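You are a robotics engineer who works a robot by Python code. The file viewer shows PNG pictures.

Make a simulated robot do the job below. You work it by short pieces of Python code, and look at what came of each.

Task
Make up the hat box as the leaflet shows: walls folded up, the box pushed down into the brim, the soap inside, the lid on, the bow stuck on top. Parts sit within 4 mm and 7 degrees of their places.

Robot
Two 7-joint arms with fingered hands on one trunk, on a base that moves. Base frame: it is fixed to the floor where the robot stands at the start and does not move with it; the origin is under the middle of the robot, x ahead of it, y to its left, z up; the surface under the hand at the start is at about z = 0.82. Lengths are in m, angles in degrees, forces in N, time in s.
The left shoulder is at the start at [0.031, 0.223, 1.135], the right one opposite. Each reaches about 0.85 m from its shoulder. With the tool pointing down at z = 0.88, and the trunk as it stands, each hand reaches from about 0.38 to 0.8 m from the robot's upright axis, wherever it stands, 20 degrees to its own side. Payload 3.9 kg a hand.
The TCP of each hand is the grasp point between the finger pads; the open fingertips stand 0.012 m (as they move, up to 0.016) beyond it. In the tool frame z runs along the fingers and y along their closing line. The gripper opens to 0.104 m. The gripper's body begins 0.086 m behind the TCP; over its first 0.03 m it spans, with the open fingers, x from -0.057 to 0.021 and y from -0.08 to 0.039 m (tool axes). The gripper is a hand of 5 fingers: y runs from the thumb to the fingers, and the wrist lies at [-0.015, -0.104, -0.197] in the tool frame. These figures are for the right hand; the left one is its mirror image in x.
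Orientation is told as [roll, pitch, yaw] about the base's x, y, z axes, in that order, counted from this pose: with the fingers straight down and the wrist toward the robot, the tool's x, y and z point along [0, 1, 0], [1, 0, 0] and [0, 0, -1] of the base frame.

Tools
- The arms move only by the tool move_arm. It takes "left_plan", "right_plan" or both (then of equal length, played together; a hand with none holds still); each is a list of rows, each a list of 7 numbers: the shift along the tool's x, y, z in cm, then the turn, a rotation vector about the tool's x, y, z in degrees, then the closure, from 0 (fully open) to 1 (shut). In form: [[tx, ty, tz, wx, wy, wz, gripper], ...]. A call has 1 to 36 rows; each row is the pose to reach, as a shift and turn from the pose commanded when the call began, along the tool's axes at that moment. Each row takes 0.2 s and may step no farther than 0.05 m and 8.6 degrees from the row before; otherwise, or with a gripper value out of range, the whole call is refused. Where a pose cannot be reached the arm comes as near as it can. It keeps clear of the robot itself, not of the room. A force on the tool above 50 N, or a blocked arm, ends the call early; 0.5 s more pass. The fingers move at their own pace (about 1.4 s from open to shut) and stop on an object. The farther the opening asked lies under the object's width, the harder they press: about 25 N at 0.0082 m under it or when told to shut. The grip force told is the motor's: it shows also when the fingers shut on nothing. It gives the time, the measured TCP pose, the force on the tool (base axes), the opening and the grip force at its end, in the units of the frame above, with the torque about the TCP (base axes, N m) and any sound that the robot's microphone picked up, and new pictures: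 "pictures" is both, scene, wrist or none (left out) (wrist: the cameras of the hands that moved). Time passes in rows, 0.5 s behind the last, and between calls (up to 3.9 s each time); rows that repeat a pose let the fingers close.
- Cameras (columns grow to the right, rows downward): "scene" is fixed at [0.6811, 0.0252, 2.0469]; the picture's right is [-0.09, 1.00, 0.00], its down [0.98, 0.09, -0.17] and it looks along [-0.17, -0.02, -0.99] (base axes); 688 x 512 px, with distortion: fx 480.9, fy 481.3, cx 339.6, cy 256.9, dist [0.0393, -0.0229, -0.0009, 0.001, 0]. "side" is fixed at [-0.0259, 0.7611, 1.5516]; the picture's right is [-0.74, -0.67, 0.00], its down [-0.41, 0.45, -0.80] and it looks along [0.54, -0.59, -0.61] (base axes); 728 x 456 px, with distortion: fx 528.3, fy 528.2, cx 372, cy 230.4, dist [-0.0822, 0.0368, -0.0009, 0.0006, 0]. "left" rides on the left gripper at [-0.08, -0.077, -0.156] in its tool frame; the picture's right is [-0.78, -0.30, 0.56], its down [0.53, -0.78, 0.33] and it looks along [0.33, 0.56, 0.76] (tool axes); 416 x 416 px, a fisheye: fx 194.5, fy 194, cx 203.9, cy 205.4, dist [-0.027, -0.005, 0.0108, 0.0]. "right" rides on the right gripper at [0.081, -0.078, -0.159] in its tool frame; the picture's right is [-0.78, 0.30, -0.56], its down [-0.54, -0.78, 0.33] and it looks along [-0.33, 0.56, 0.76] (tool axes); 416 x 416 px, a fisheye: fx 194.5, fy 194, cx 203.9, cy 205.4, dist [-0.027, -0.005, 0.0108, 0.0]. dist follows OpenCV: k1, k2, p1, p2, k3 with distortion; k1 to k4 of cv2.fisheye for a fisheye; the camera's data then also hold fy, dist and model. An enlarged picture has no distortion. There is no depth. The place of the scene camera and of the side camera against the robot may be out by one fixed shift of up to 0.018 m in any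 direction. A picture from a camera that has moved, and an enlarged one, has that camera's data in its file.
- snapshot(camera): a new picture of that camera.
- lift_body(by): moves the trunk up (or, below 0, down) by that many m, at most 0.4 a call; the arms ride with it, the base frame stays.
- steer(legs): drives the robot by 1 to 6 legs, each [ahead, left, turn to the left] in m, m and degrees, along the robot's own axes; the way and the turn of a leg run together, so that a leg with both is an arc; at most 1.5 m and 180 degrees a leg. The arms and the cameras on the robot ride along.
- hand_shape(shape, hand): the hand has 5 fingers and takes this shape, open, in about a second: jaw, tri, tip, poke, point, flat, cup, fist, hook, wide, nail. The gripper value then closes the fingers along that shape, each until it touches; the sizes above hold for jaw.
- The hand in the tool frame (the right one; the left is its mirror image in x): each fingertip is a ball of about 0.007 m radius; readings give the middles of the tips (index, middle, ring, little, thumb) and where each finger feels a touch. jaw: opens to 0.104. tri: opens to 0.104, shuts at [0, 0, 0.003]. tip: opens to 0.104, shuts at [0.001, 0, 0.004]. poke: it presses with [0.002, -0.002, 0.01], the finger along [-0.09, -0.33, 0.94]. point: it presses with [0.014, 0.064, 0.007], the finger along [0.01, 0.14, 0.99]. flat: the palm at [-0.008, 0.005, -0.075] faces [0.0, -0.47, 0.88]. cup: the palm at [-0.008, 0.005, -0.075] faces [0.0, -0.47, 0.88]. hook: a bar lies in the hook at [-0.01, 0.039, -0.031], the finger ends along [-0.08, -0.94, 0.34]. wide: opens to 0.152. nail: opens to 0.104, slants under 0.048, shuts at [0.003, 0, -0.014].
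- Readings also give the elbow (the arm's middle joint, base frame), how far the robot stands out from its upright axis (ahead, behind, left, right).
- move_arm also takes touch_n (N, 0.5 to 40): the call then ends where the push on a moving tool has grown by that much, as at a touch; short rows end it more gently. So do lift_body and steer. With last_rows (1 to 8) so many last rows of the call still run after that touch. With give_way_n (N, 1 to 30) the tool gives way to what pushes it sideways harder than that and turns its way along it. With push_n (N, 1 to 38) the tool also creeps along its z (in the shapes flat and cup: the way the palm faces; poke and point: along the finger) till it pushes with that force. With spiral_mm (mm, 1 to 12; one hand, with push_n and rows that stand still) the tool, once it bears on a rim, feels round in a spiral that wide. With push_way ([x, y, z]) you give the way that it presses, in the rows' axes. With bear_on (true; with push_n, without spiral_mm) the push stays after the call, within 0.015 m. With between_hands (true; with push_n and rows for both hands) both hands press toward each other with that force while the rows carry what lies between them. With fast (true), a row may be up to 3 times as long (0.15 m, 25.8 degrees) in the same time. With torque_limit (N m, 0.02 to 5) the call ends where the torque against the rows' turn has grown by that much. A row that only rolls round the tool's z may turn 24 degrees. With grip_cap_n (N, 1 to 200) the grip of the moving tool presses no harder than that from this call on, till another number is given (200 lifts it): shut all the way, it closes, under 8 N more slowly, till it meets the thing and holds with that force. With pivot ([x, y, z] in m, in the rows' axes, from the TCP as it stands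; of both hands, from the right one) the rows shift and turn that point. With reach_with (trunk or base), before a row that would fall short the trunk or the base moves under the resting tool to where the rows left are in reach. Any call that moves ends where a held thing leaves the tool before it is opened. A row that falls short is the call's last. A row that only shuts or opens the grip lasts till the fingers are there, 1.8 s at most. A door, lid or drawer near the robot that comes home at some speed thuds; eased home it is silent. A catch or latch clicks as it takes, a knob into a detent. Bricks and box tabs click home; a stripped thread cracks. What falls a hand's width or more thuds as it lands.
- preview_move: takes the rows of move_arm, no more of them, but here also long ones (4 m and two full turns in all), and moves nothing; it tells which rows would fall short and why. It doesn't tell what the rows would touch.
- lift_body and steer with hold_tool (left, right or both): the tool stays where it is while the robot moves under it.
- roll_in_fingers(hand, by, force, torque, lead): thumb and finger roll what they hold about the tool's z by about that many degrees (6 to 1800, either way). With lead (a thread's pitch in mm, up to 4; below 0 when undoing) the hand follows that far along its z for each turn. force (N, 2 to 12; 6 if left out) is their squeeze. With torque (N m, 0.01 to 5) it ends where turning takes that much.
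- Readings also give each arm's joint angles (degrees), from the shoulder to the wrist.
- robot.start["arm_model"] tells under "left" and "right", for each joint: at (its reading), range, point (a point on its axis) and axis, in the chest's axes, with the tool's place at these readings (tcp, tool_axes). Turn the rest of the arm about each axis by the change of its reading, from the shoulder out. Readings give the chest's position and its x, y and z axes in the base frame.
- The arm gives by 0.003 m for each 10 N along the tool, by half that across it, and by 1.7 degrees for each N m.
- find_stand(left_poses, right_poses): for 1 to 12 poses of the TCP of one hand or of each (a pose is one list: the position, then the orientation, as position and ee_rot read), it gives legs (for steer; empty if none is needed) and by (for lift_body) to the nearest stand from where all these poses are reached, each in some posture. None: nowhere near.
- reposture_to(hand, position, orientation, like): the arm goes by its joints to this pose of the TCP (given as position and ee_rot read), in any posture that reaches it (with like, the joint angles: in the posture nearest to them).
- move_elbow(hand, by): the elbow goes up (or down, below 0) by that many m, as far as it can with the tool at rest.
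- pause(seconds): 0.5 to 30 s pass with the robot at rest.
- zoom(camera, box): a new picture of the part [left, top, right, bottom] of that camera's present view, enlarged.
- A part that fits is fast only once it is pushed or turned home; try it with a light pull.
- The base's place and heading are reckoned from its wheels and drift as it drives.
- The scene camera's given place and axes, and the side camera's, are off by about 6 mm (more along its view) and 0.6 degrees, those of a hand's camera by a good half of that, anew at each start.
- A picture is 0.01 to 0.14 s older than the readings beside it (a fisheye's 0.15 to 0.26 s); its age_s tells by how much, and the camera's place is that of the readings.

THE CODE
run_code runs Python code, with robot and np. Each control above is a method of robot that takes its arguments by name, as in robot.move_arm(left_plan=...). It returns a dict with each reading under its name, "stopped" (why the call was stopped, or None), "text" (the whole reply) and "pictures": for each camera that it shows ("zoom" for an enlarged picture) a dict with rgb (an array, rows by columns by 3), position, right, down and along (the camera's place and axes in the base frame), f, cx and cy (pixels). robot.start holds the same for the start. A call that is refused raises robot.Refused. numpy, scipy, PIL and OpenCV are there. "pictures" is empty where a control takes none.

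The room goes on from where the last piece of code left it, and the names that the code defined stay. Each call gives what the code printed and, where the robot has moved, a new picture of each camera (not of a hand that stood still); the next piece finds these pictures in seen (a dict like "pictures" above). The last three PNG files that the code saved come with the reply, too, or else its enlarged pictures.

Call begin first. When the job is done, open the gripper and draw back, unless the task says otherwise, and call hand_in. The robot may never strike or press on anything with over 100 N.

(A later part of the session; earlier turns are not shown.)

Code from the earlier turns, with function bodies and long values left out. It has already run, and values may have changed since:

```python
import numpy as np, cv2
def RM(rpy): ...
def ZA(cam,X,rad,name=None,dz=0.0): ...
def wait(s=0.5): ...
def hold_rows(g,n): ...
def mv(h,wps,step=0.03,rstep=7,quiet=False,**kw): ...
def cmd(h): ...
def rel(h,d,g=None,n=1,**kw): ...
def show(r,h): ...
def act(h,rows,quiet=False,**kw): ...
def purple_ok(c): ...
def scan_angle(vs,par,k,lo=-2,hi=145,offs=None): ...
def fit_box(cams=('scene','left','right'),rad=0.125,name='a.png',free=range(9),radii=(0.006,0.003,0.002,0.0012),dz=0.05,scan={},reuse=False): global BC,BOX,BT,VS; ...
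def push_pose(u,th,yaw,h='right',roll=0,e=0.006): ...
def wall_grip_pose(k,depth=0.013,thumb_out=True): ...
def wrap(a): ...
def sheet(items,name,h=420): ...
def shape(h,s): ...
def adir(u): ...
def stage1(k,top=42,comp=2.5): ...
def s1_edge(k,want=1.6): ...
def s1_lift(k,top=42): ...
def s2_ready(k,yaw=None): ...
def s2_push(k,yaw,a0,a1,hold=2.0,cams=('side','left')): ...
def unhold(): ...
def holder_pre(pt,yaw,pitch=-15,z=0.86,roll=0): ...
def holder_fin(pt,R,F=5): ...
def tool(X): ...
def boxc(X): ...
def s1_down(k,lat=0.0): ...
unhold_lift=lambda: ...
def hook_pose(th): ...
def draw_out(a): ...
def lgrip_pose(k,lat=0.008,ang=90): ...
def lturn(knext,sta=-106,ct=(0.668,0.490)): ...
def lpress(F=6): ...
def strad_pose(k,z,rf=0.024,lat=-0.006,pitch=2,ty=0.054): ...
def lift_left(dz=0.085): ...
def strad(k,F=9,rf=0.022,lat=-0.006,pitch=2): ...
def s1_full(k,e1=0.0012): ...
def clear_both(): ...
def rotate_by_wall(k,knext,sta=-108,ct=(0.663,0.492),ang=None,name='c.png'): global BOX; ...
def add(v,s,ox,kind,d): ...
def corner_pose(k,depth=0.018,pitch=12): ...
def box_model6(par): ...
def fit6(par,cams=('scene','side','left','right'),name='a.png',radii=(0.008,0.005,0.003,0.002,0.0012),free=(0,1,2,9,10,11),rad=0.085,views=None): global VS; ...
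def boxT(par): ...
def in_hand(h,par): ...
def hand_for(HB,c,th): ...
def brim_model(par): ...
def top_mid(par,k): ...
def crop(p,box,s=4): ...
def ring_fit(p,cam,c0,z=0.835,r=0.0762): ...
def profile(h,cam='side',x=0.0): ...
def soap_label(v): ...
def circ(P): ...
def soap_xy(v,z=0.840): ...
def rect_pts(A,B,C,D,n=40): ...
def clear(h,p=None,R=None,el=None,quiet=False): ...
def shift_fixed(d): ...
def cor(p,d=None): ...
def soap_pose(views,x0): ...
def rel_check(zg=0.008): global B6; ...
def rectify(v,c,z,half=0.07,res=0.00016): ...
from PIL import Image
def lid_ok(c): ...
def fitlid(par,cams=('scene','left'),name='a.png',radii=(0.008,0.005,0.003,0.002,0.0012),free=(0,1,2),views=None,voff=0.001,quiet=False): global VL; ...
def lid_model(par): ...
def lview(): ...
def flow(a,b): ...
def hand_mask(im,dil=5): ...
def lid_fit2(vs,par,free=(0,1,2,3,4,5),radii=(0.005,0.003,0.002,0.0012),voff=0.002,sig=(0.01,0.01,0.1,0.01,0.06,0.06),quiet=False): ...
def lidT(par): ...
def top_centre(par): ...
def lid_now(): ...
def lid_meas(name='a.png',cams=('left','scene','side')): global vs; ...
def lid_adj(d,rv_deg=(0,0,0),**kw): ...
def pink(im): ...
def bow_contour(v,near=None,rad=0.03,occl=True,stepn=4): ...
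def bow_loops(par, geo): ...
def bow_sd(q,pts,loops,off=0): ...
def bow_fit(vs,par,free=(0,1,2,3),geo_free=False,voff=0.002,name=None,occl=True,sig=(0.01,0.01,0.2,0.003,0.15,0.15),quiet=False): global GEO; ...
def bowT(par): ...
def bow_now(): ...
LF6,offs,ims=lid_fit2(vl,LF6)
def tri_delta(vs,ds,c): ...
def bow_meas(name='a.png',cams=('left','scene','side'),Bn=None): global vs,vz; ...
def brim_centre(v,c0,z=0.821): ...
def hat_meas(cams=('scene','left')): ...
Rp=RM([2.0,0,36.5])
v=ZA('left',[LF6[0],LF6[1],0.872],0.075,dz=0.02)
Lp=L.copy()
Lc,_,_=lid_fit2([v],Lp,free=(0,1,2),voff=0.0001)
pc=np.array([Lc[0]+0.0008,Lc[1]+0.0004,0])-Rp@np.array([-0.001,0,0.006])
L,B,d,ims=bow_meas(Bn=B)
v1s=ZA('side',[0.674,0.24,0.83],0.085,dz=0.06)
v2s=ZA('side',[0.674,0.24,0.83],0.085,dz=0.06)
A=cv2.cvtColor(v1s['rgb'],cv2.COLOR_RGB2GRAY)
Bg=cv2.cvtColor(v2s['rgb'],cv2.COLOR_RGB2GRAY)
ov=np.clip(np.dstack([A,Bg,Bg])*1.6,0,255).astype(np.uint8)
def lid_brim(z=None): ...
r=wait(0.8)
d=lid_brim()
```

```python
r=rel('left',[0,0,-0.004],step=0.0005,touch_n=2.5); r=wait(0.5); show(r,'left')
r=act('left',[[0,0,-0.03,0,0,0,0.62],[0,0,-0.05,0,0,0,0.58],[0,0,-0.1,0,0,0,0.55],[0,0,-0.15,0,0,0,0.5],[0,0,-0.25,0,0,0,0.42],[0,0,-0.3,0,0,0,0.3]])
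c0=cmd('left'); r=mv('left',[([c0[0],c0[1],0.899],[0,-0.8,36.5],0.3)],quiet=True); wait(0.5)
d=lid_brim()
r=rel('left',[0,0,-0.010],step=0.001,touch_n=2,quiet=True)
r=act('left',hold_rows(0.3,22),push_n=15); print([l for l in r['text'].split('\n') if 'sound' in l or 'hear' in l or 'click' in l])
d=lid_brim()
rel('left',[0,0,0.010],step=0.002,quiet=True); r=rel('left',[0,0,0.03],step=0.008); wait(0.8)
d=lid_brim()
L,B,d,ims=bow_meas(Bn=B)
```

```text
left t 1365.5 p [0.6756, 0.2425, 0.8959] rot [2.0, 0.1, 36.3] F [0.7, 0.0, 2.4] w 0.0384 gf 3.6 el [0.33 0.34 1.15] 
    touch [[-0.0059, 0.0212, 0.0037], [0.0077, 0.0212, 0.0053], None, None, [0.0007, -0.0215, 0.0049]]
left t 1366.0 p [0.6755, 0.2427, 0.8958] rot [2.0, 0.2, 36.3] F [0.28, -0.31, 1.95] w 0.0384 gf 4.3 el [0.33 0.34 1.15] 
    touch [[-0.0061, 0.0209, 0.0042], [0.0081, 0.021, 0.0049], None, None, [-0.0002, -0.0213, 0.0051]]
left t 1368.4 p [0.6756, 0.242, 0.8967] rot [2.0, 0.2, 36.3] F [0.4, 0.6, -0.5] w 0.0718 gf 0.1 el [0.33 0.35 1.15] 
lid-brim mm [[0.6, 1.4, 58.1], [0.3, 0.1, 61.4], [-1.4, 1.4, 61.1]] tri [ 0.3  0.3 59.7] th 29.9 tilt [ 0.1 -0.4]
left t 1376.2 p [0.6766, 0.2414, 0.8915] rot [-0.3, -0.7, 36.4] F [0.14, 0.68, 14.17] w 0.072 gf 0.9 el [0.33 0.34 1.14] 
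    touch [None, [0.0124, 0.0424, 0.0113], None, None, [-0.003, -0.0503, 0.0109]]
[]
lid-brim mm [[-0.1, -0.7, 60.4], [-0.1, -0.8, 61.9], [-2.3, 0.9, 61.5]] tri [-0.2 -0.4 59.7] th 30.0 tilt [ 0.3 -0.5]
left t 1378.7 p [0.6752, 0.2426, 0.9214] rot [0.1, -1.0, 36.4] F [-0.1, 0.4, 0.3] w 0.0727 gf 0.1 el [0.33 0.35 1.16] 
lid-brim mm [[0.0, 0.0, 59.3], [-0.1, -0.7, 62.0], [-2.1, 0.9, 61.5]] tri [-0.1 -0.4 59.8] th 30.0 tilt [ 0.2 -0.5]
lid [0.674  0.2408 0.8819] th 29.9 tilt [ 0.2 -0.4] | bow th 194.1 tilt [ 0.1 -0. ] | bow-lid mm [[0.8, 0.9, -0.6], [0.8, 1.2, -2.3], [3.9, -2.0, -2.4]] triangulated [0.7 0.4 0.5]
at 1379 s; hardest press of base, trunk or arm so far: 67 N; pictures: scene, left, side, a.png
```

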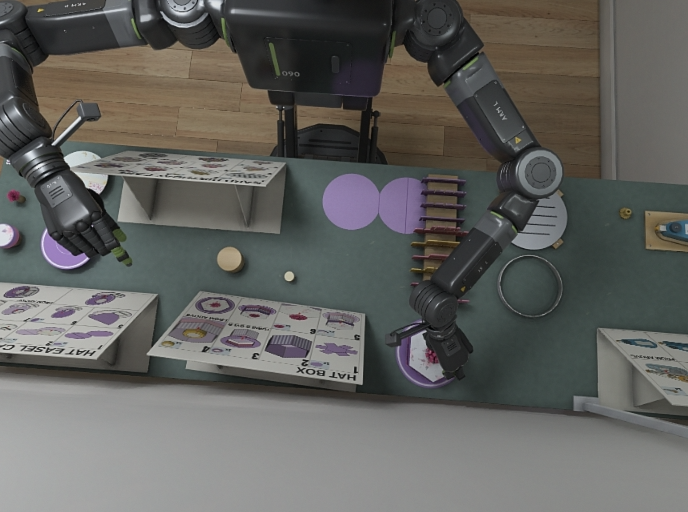

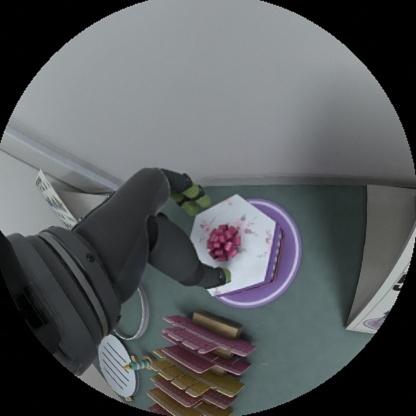

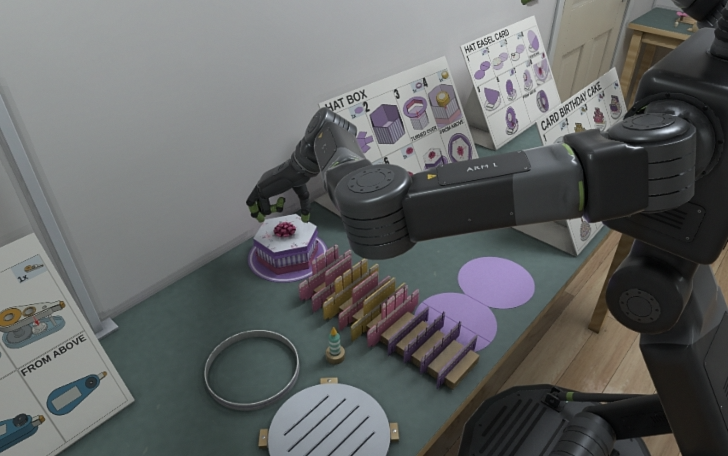

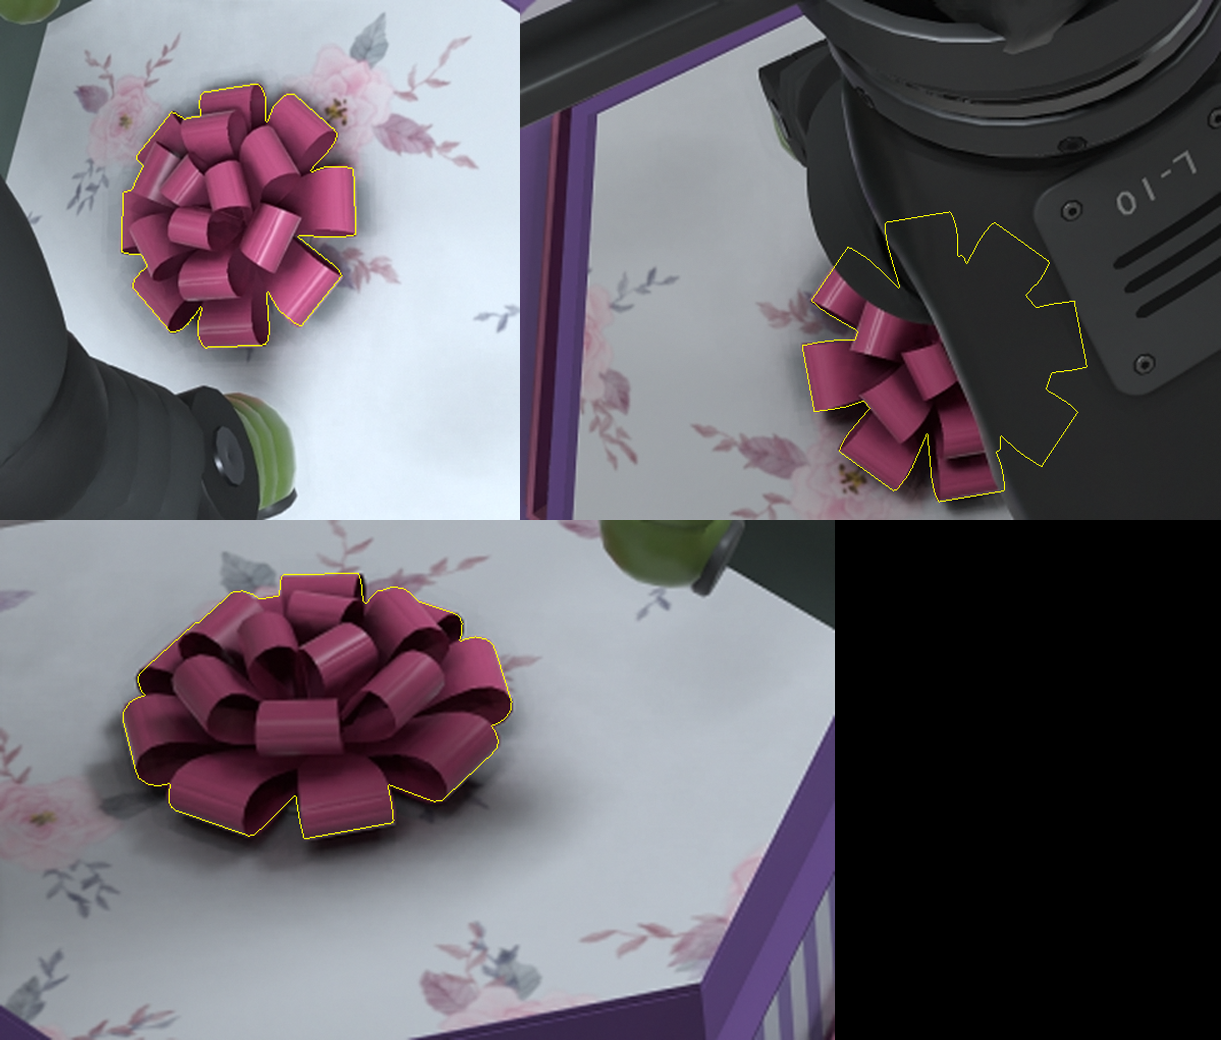

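```python
r=mv('left',[([0.665,0.25,0.97],[0,0,35],0.0),([0.55,0.26,1.05],[0,-10,5],0.0),([0.47,0.10,1.12],[0,-15,-35],0.0)],step=0.025); clear('left')
r=act('right',hold_rows(0.0,3)); clear('right')
r=wait(5); show(r,'left'); show(r,'right')
sN=robot.snapshot(camera='scene')['pictures']['scene']['rgb']; s0=robot.start['pictures']['scene']['rgb']
Image.fromarray(np.vstack([cv2.resize(x[120:420],None,fx=2,fy=2,interpolation=cv2.INTER_CUBIC) for x in (s0,sN)])).save('a.png')
vsn=ZA('scene',[0.678,0.24,0.83],0.098,dz=0.055); vsd=ZA('side',[0.674,0.24,0.825],0.09,dz=0.07); vlf=ZA('left',[0.674,0.24,0.83],0.09,dz=0.06)
sheet([vsn,vsd,vlf],'b.png',560)
Lx,lo,_=lid_fit2([vsn],L,free=(0,1,2),voff=0.0001); print(brim_centre(vsn,[0.674,0.241])); bow_fit([ZA('scene',[0.676,0.241,0.887],0.04)],B,free=(0,1,2),voff=0.0001)
```

```text
left t 1383.6 p [0.4689, 0.1005, 1.1184] rot [0.4, -15.1, -35.0] F [-0.5, 0.1, -0.4] w 0.0973 gf 0.1 el [0.19 0.45 1.23] 
left clear {'cam': (0.286, 'cake'), 'palm': (0.25, 'hat'), 'wrist': (0.354, 'cake'), 'fore': (0.36, 'cake'), 'elbow': (0.588, 'cake')}
right t 1390.4 p [0.547, -0.3373, 1.2792] rot [-0.3, -39.7, 39.9] F [-0.06, 0.05, -0.03] w 0.097 gf 0.0 el [ 0.17 -0.62  1.23] 
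right clear {'cam': (0.235, 'cake'), 'palm': (0.227, 'cake'), 'wrist': (0.22, 'cake'), 'fore': (0.175, 'cake'), 'elbow': (0.187, 'cake')}
left t 1395.9 p [0.469, 0.1006, 1.1184] rot [0.4, -15.1, -34.9] F [0.04, -0.05, 0.14] w 0.0973 gf 0.0 el [0.19 0.45 1.23] 
right t 1395.9 p [0.5469, -0.3376, 1.2795] rot [-0.3, -39.7, 39.9] F [0.02, -0.02, -0.18] w 0.097 gf 0.0 el [ 0.17 -0.62  1.23] 
lid ['scene'] [0.6741 0.2404 0.8819] th 30.1 tilt [ 0.2 -0.4] [72] [[0.0, -0.0, 0.0]]
(array([0.6744, 0.2407, 0.0777]), 133, np.float64(8.801157731145996e-05))
bow ['scene'] [0.675  0.2415 0.8801] th -165.6 tilt [ 0.1 -0. ] [214] [[-0.0, 0.0, 0.0]]
at 1404 s; hardest press of base, trunk or arm so far: 67 N; pictures: scene, right, left, side, a.png, b.png
```

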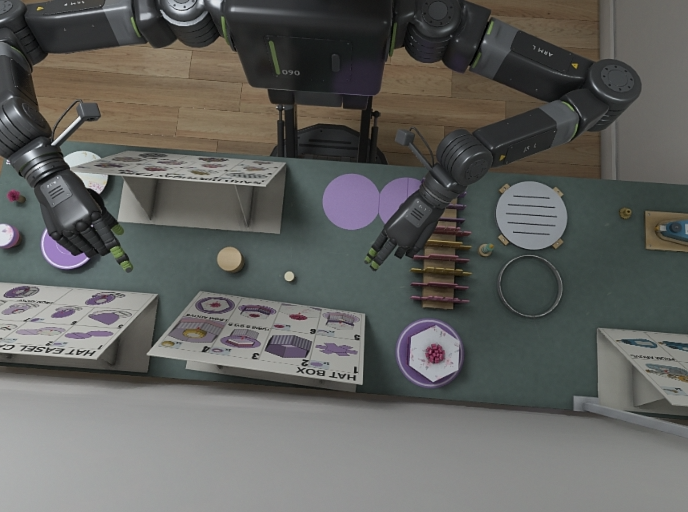

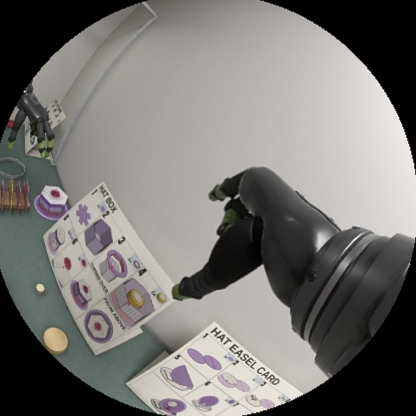

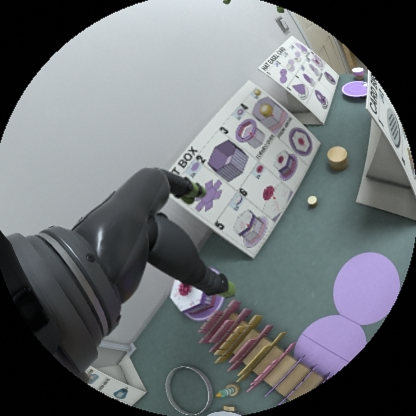

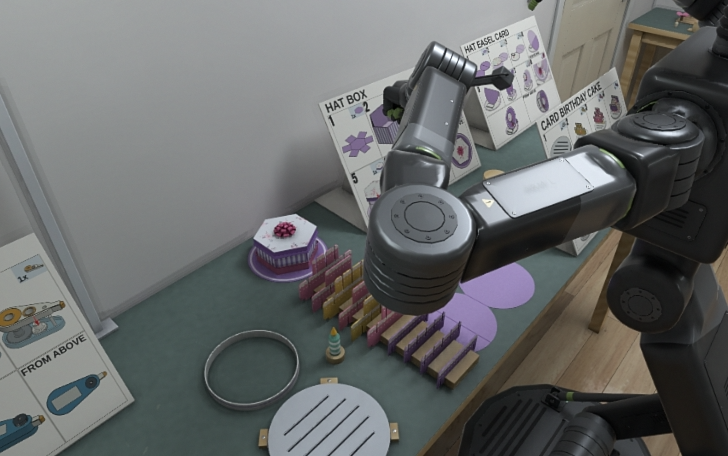

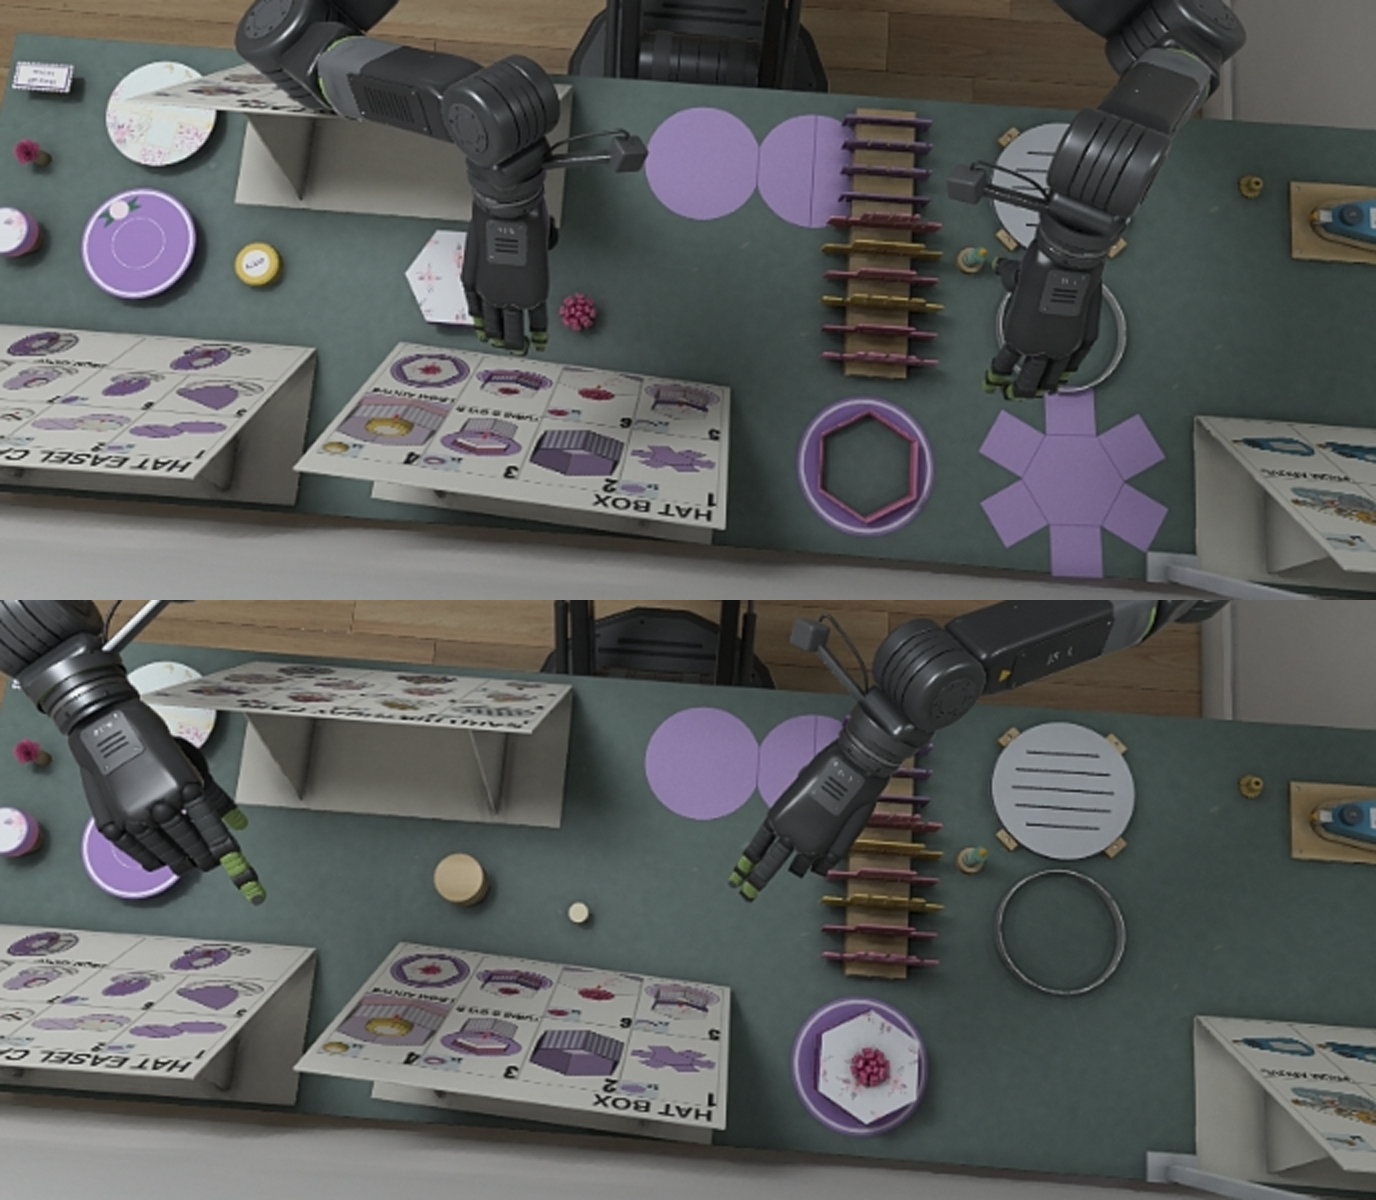

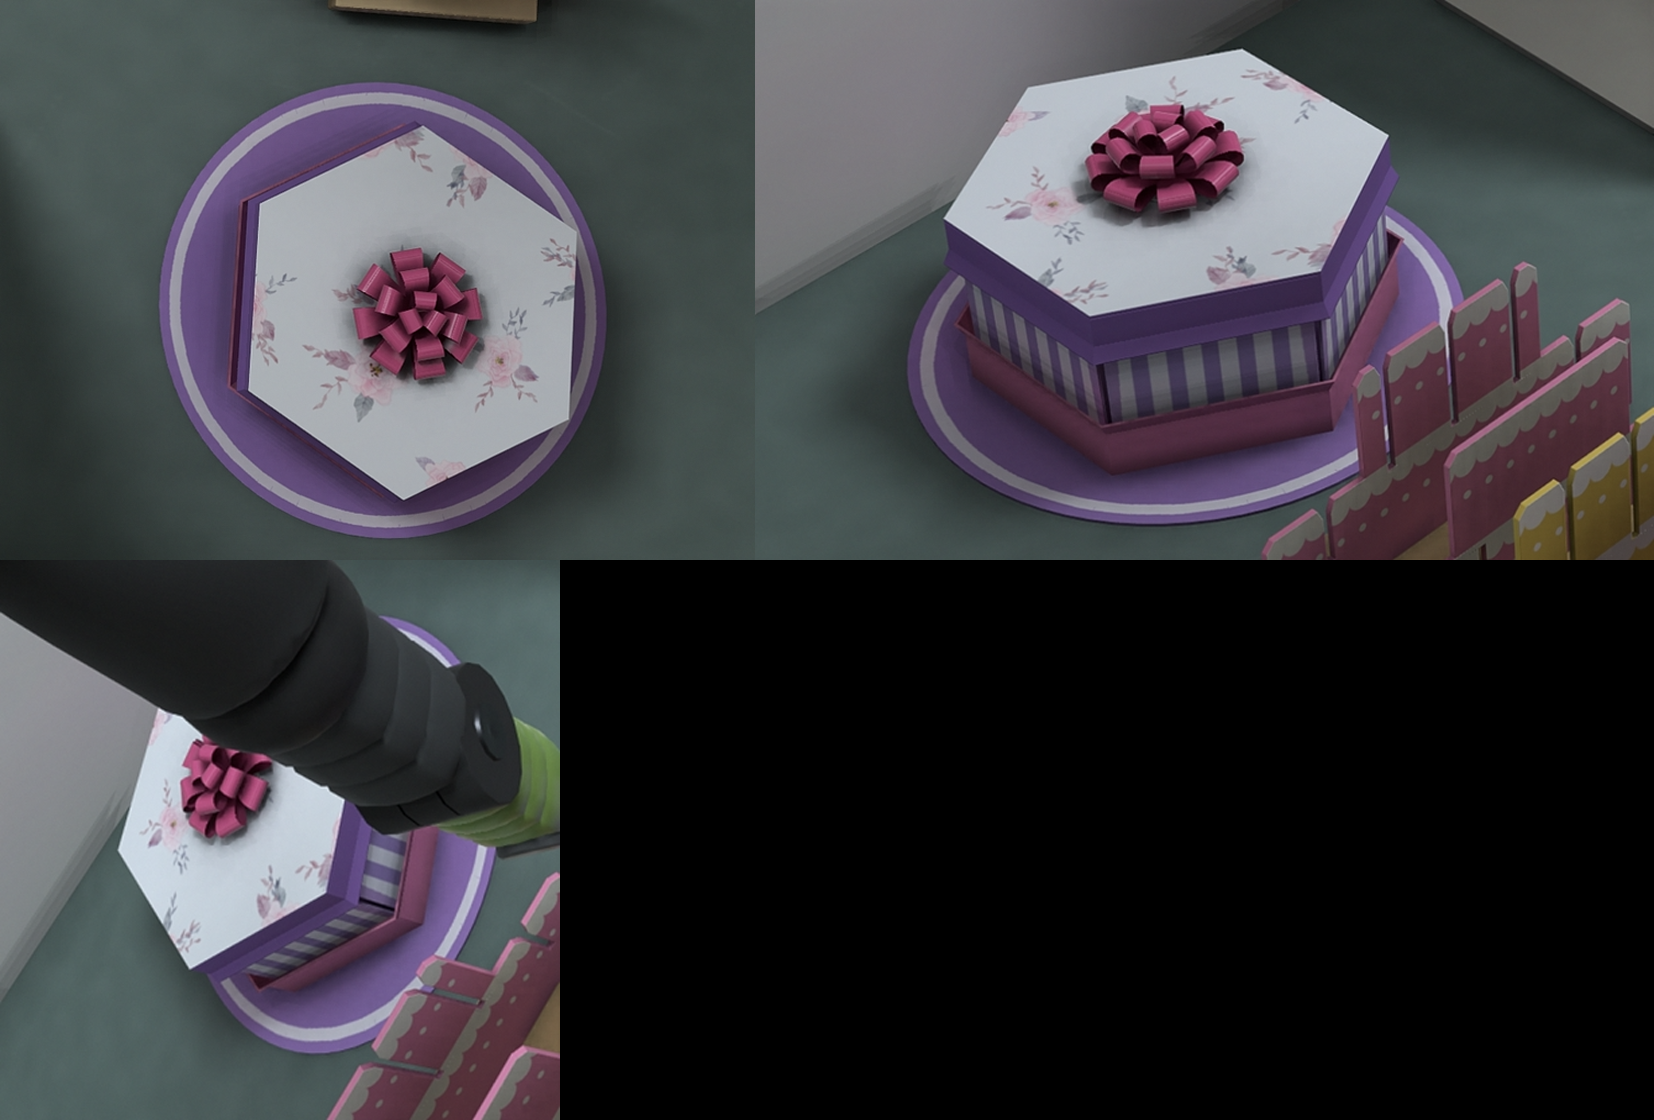

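Request:
hand_in()

```text
Handed in.
```

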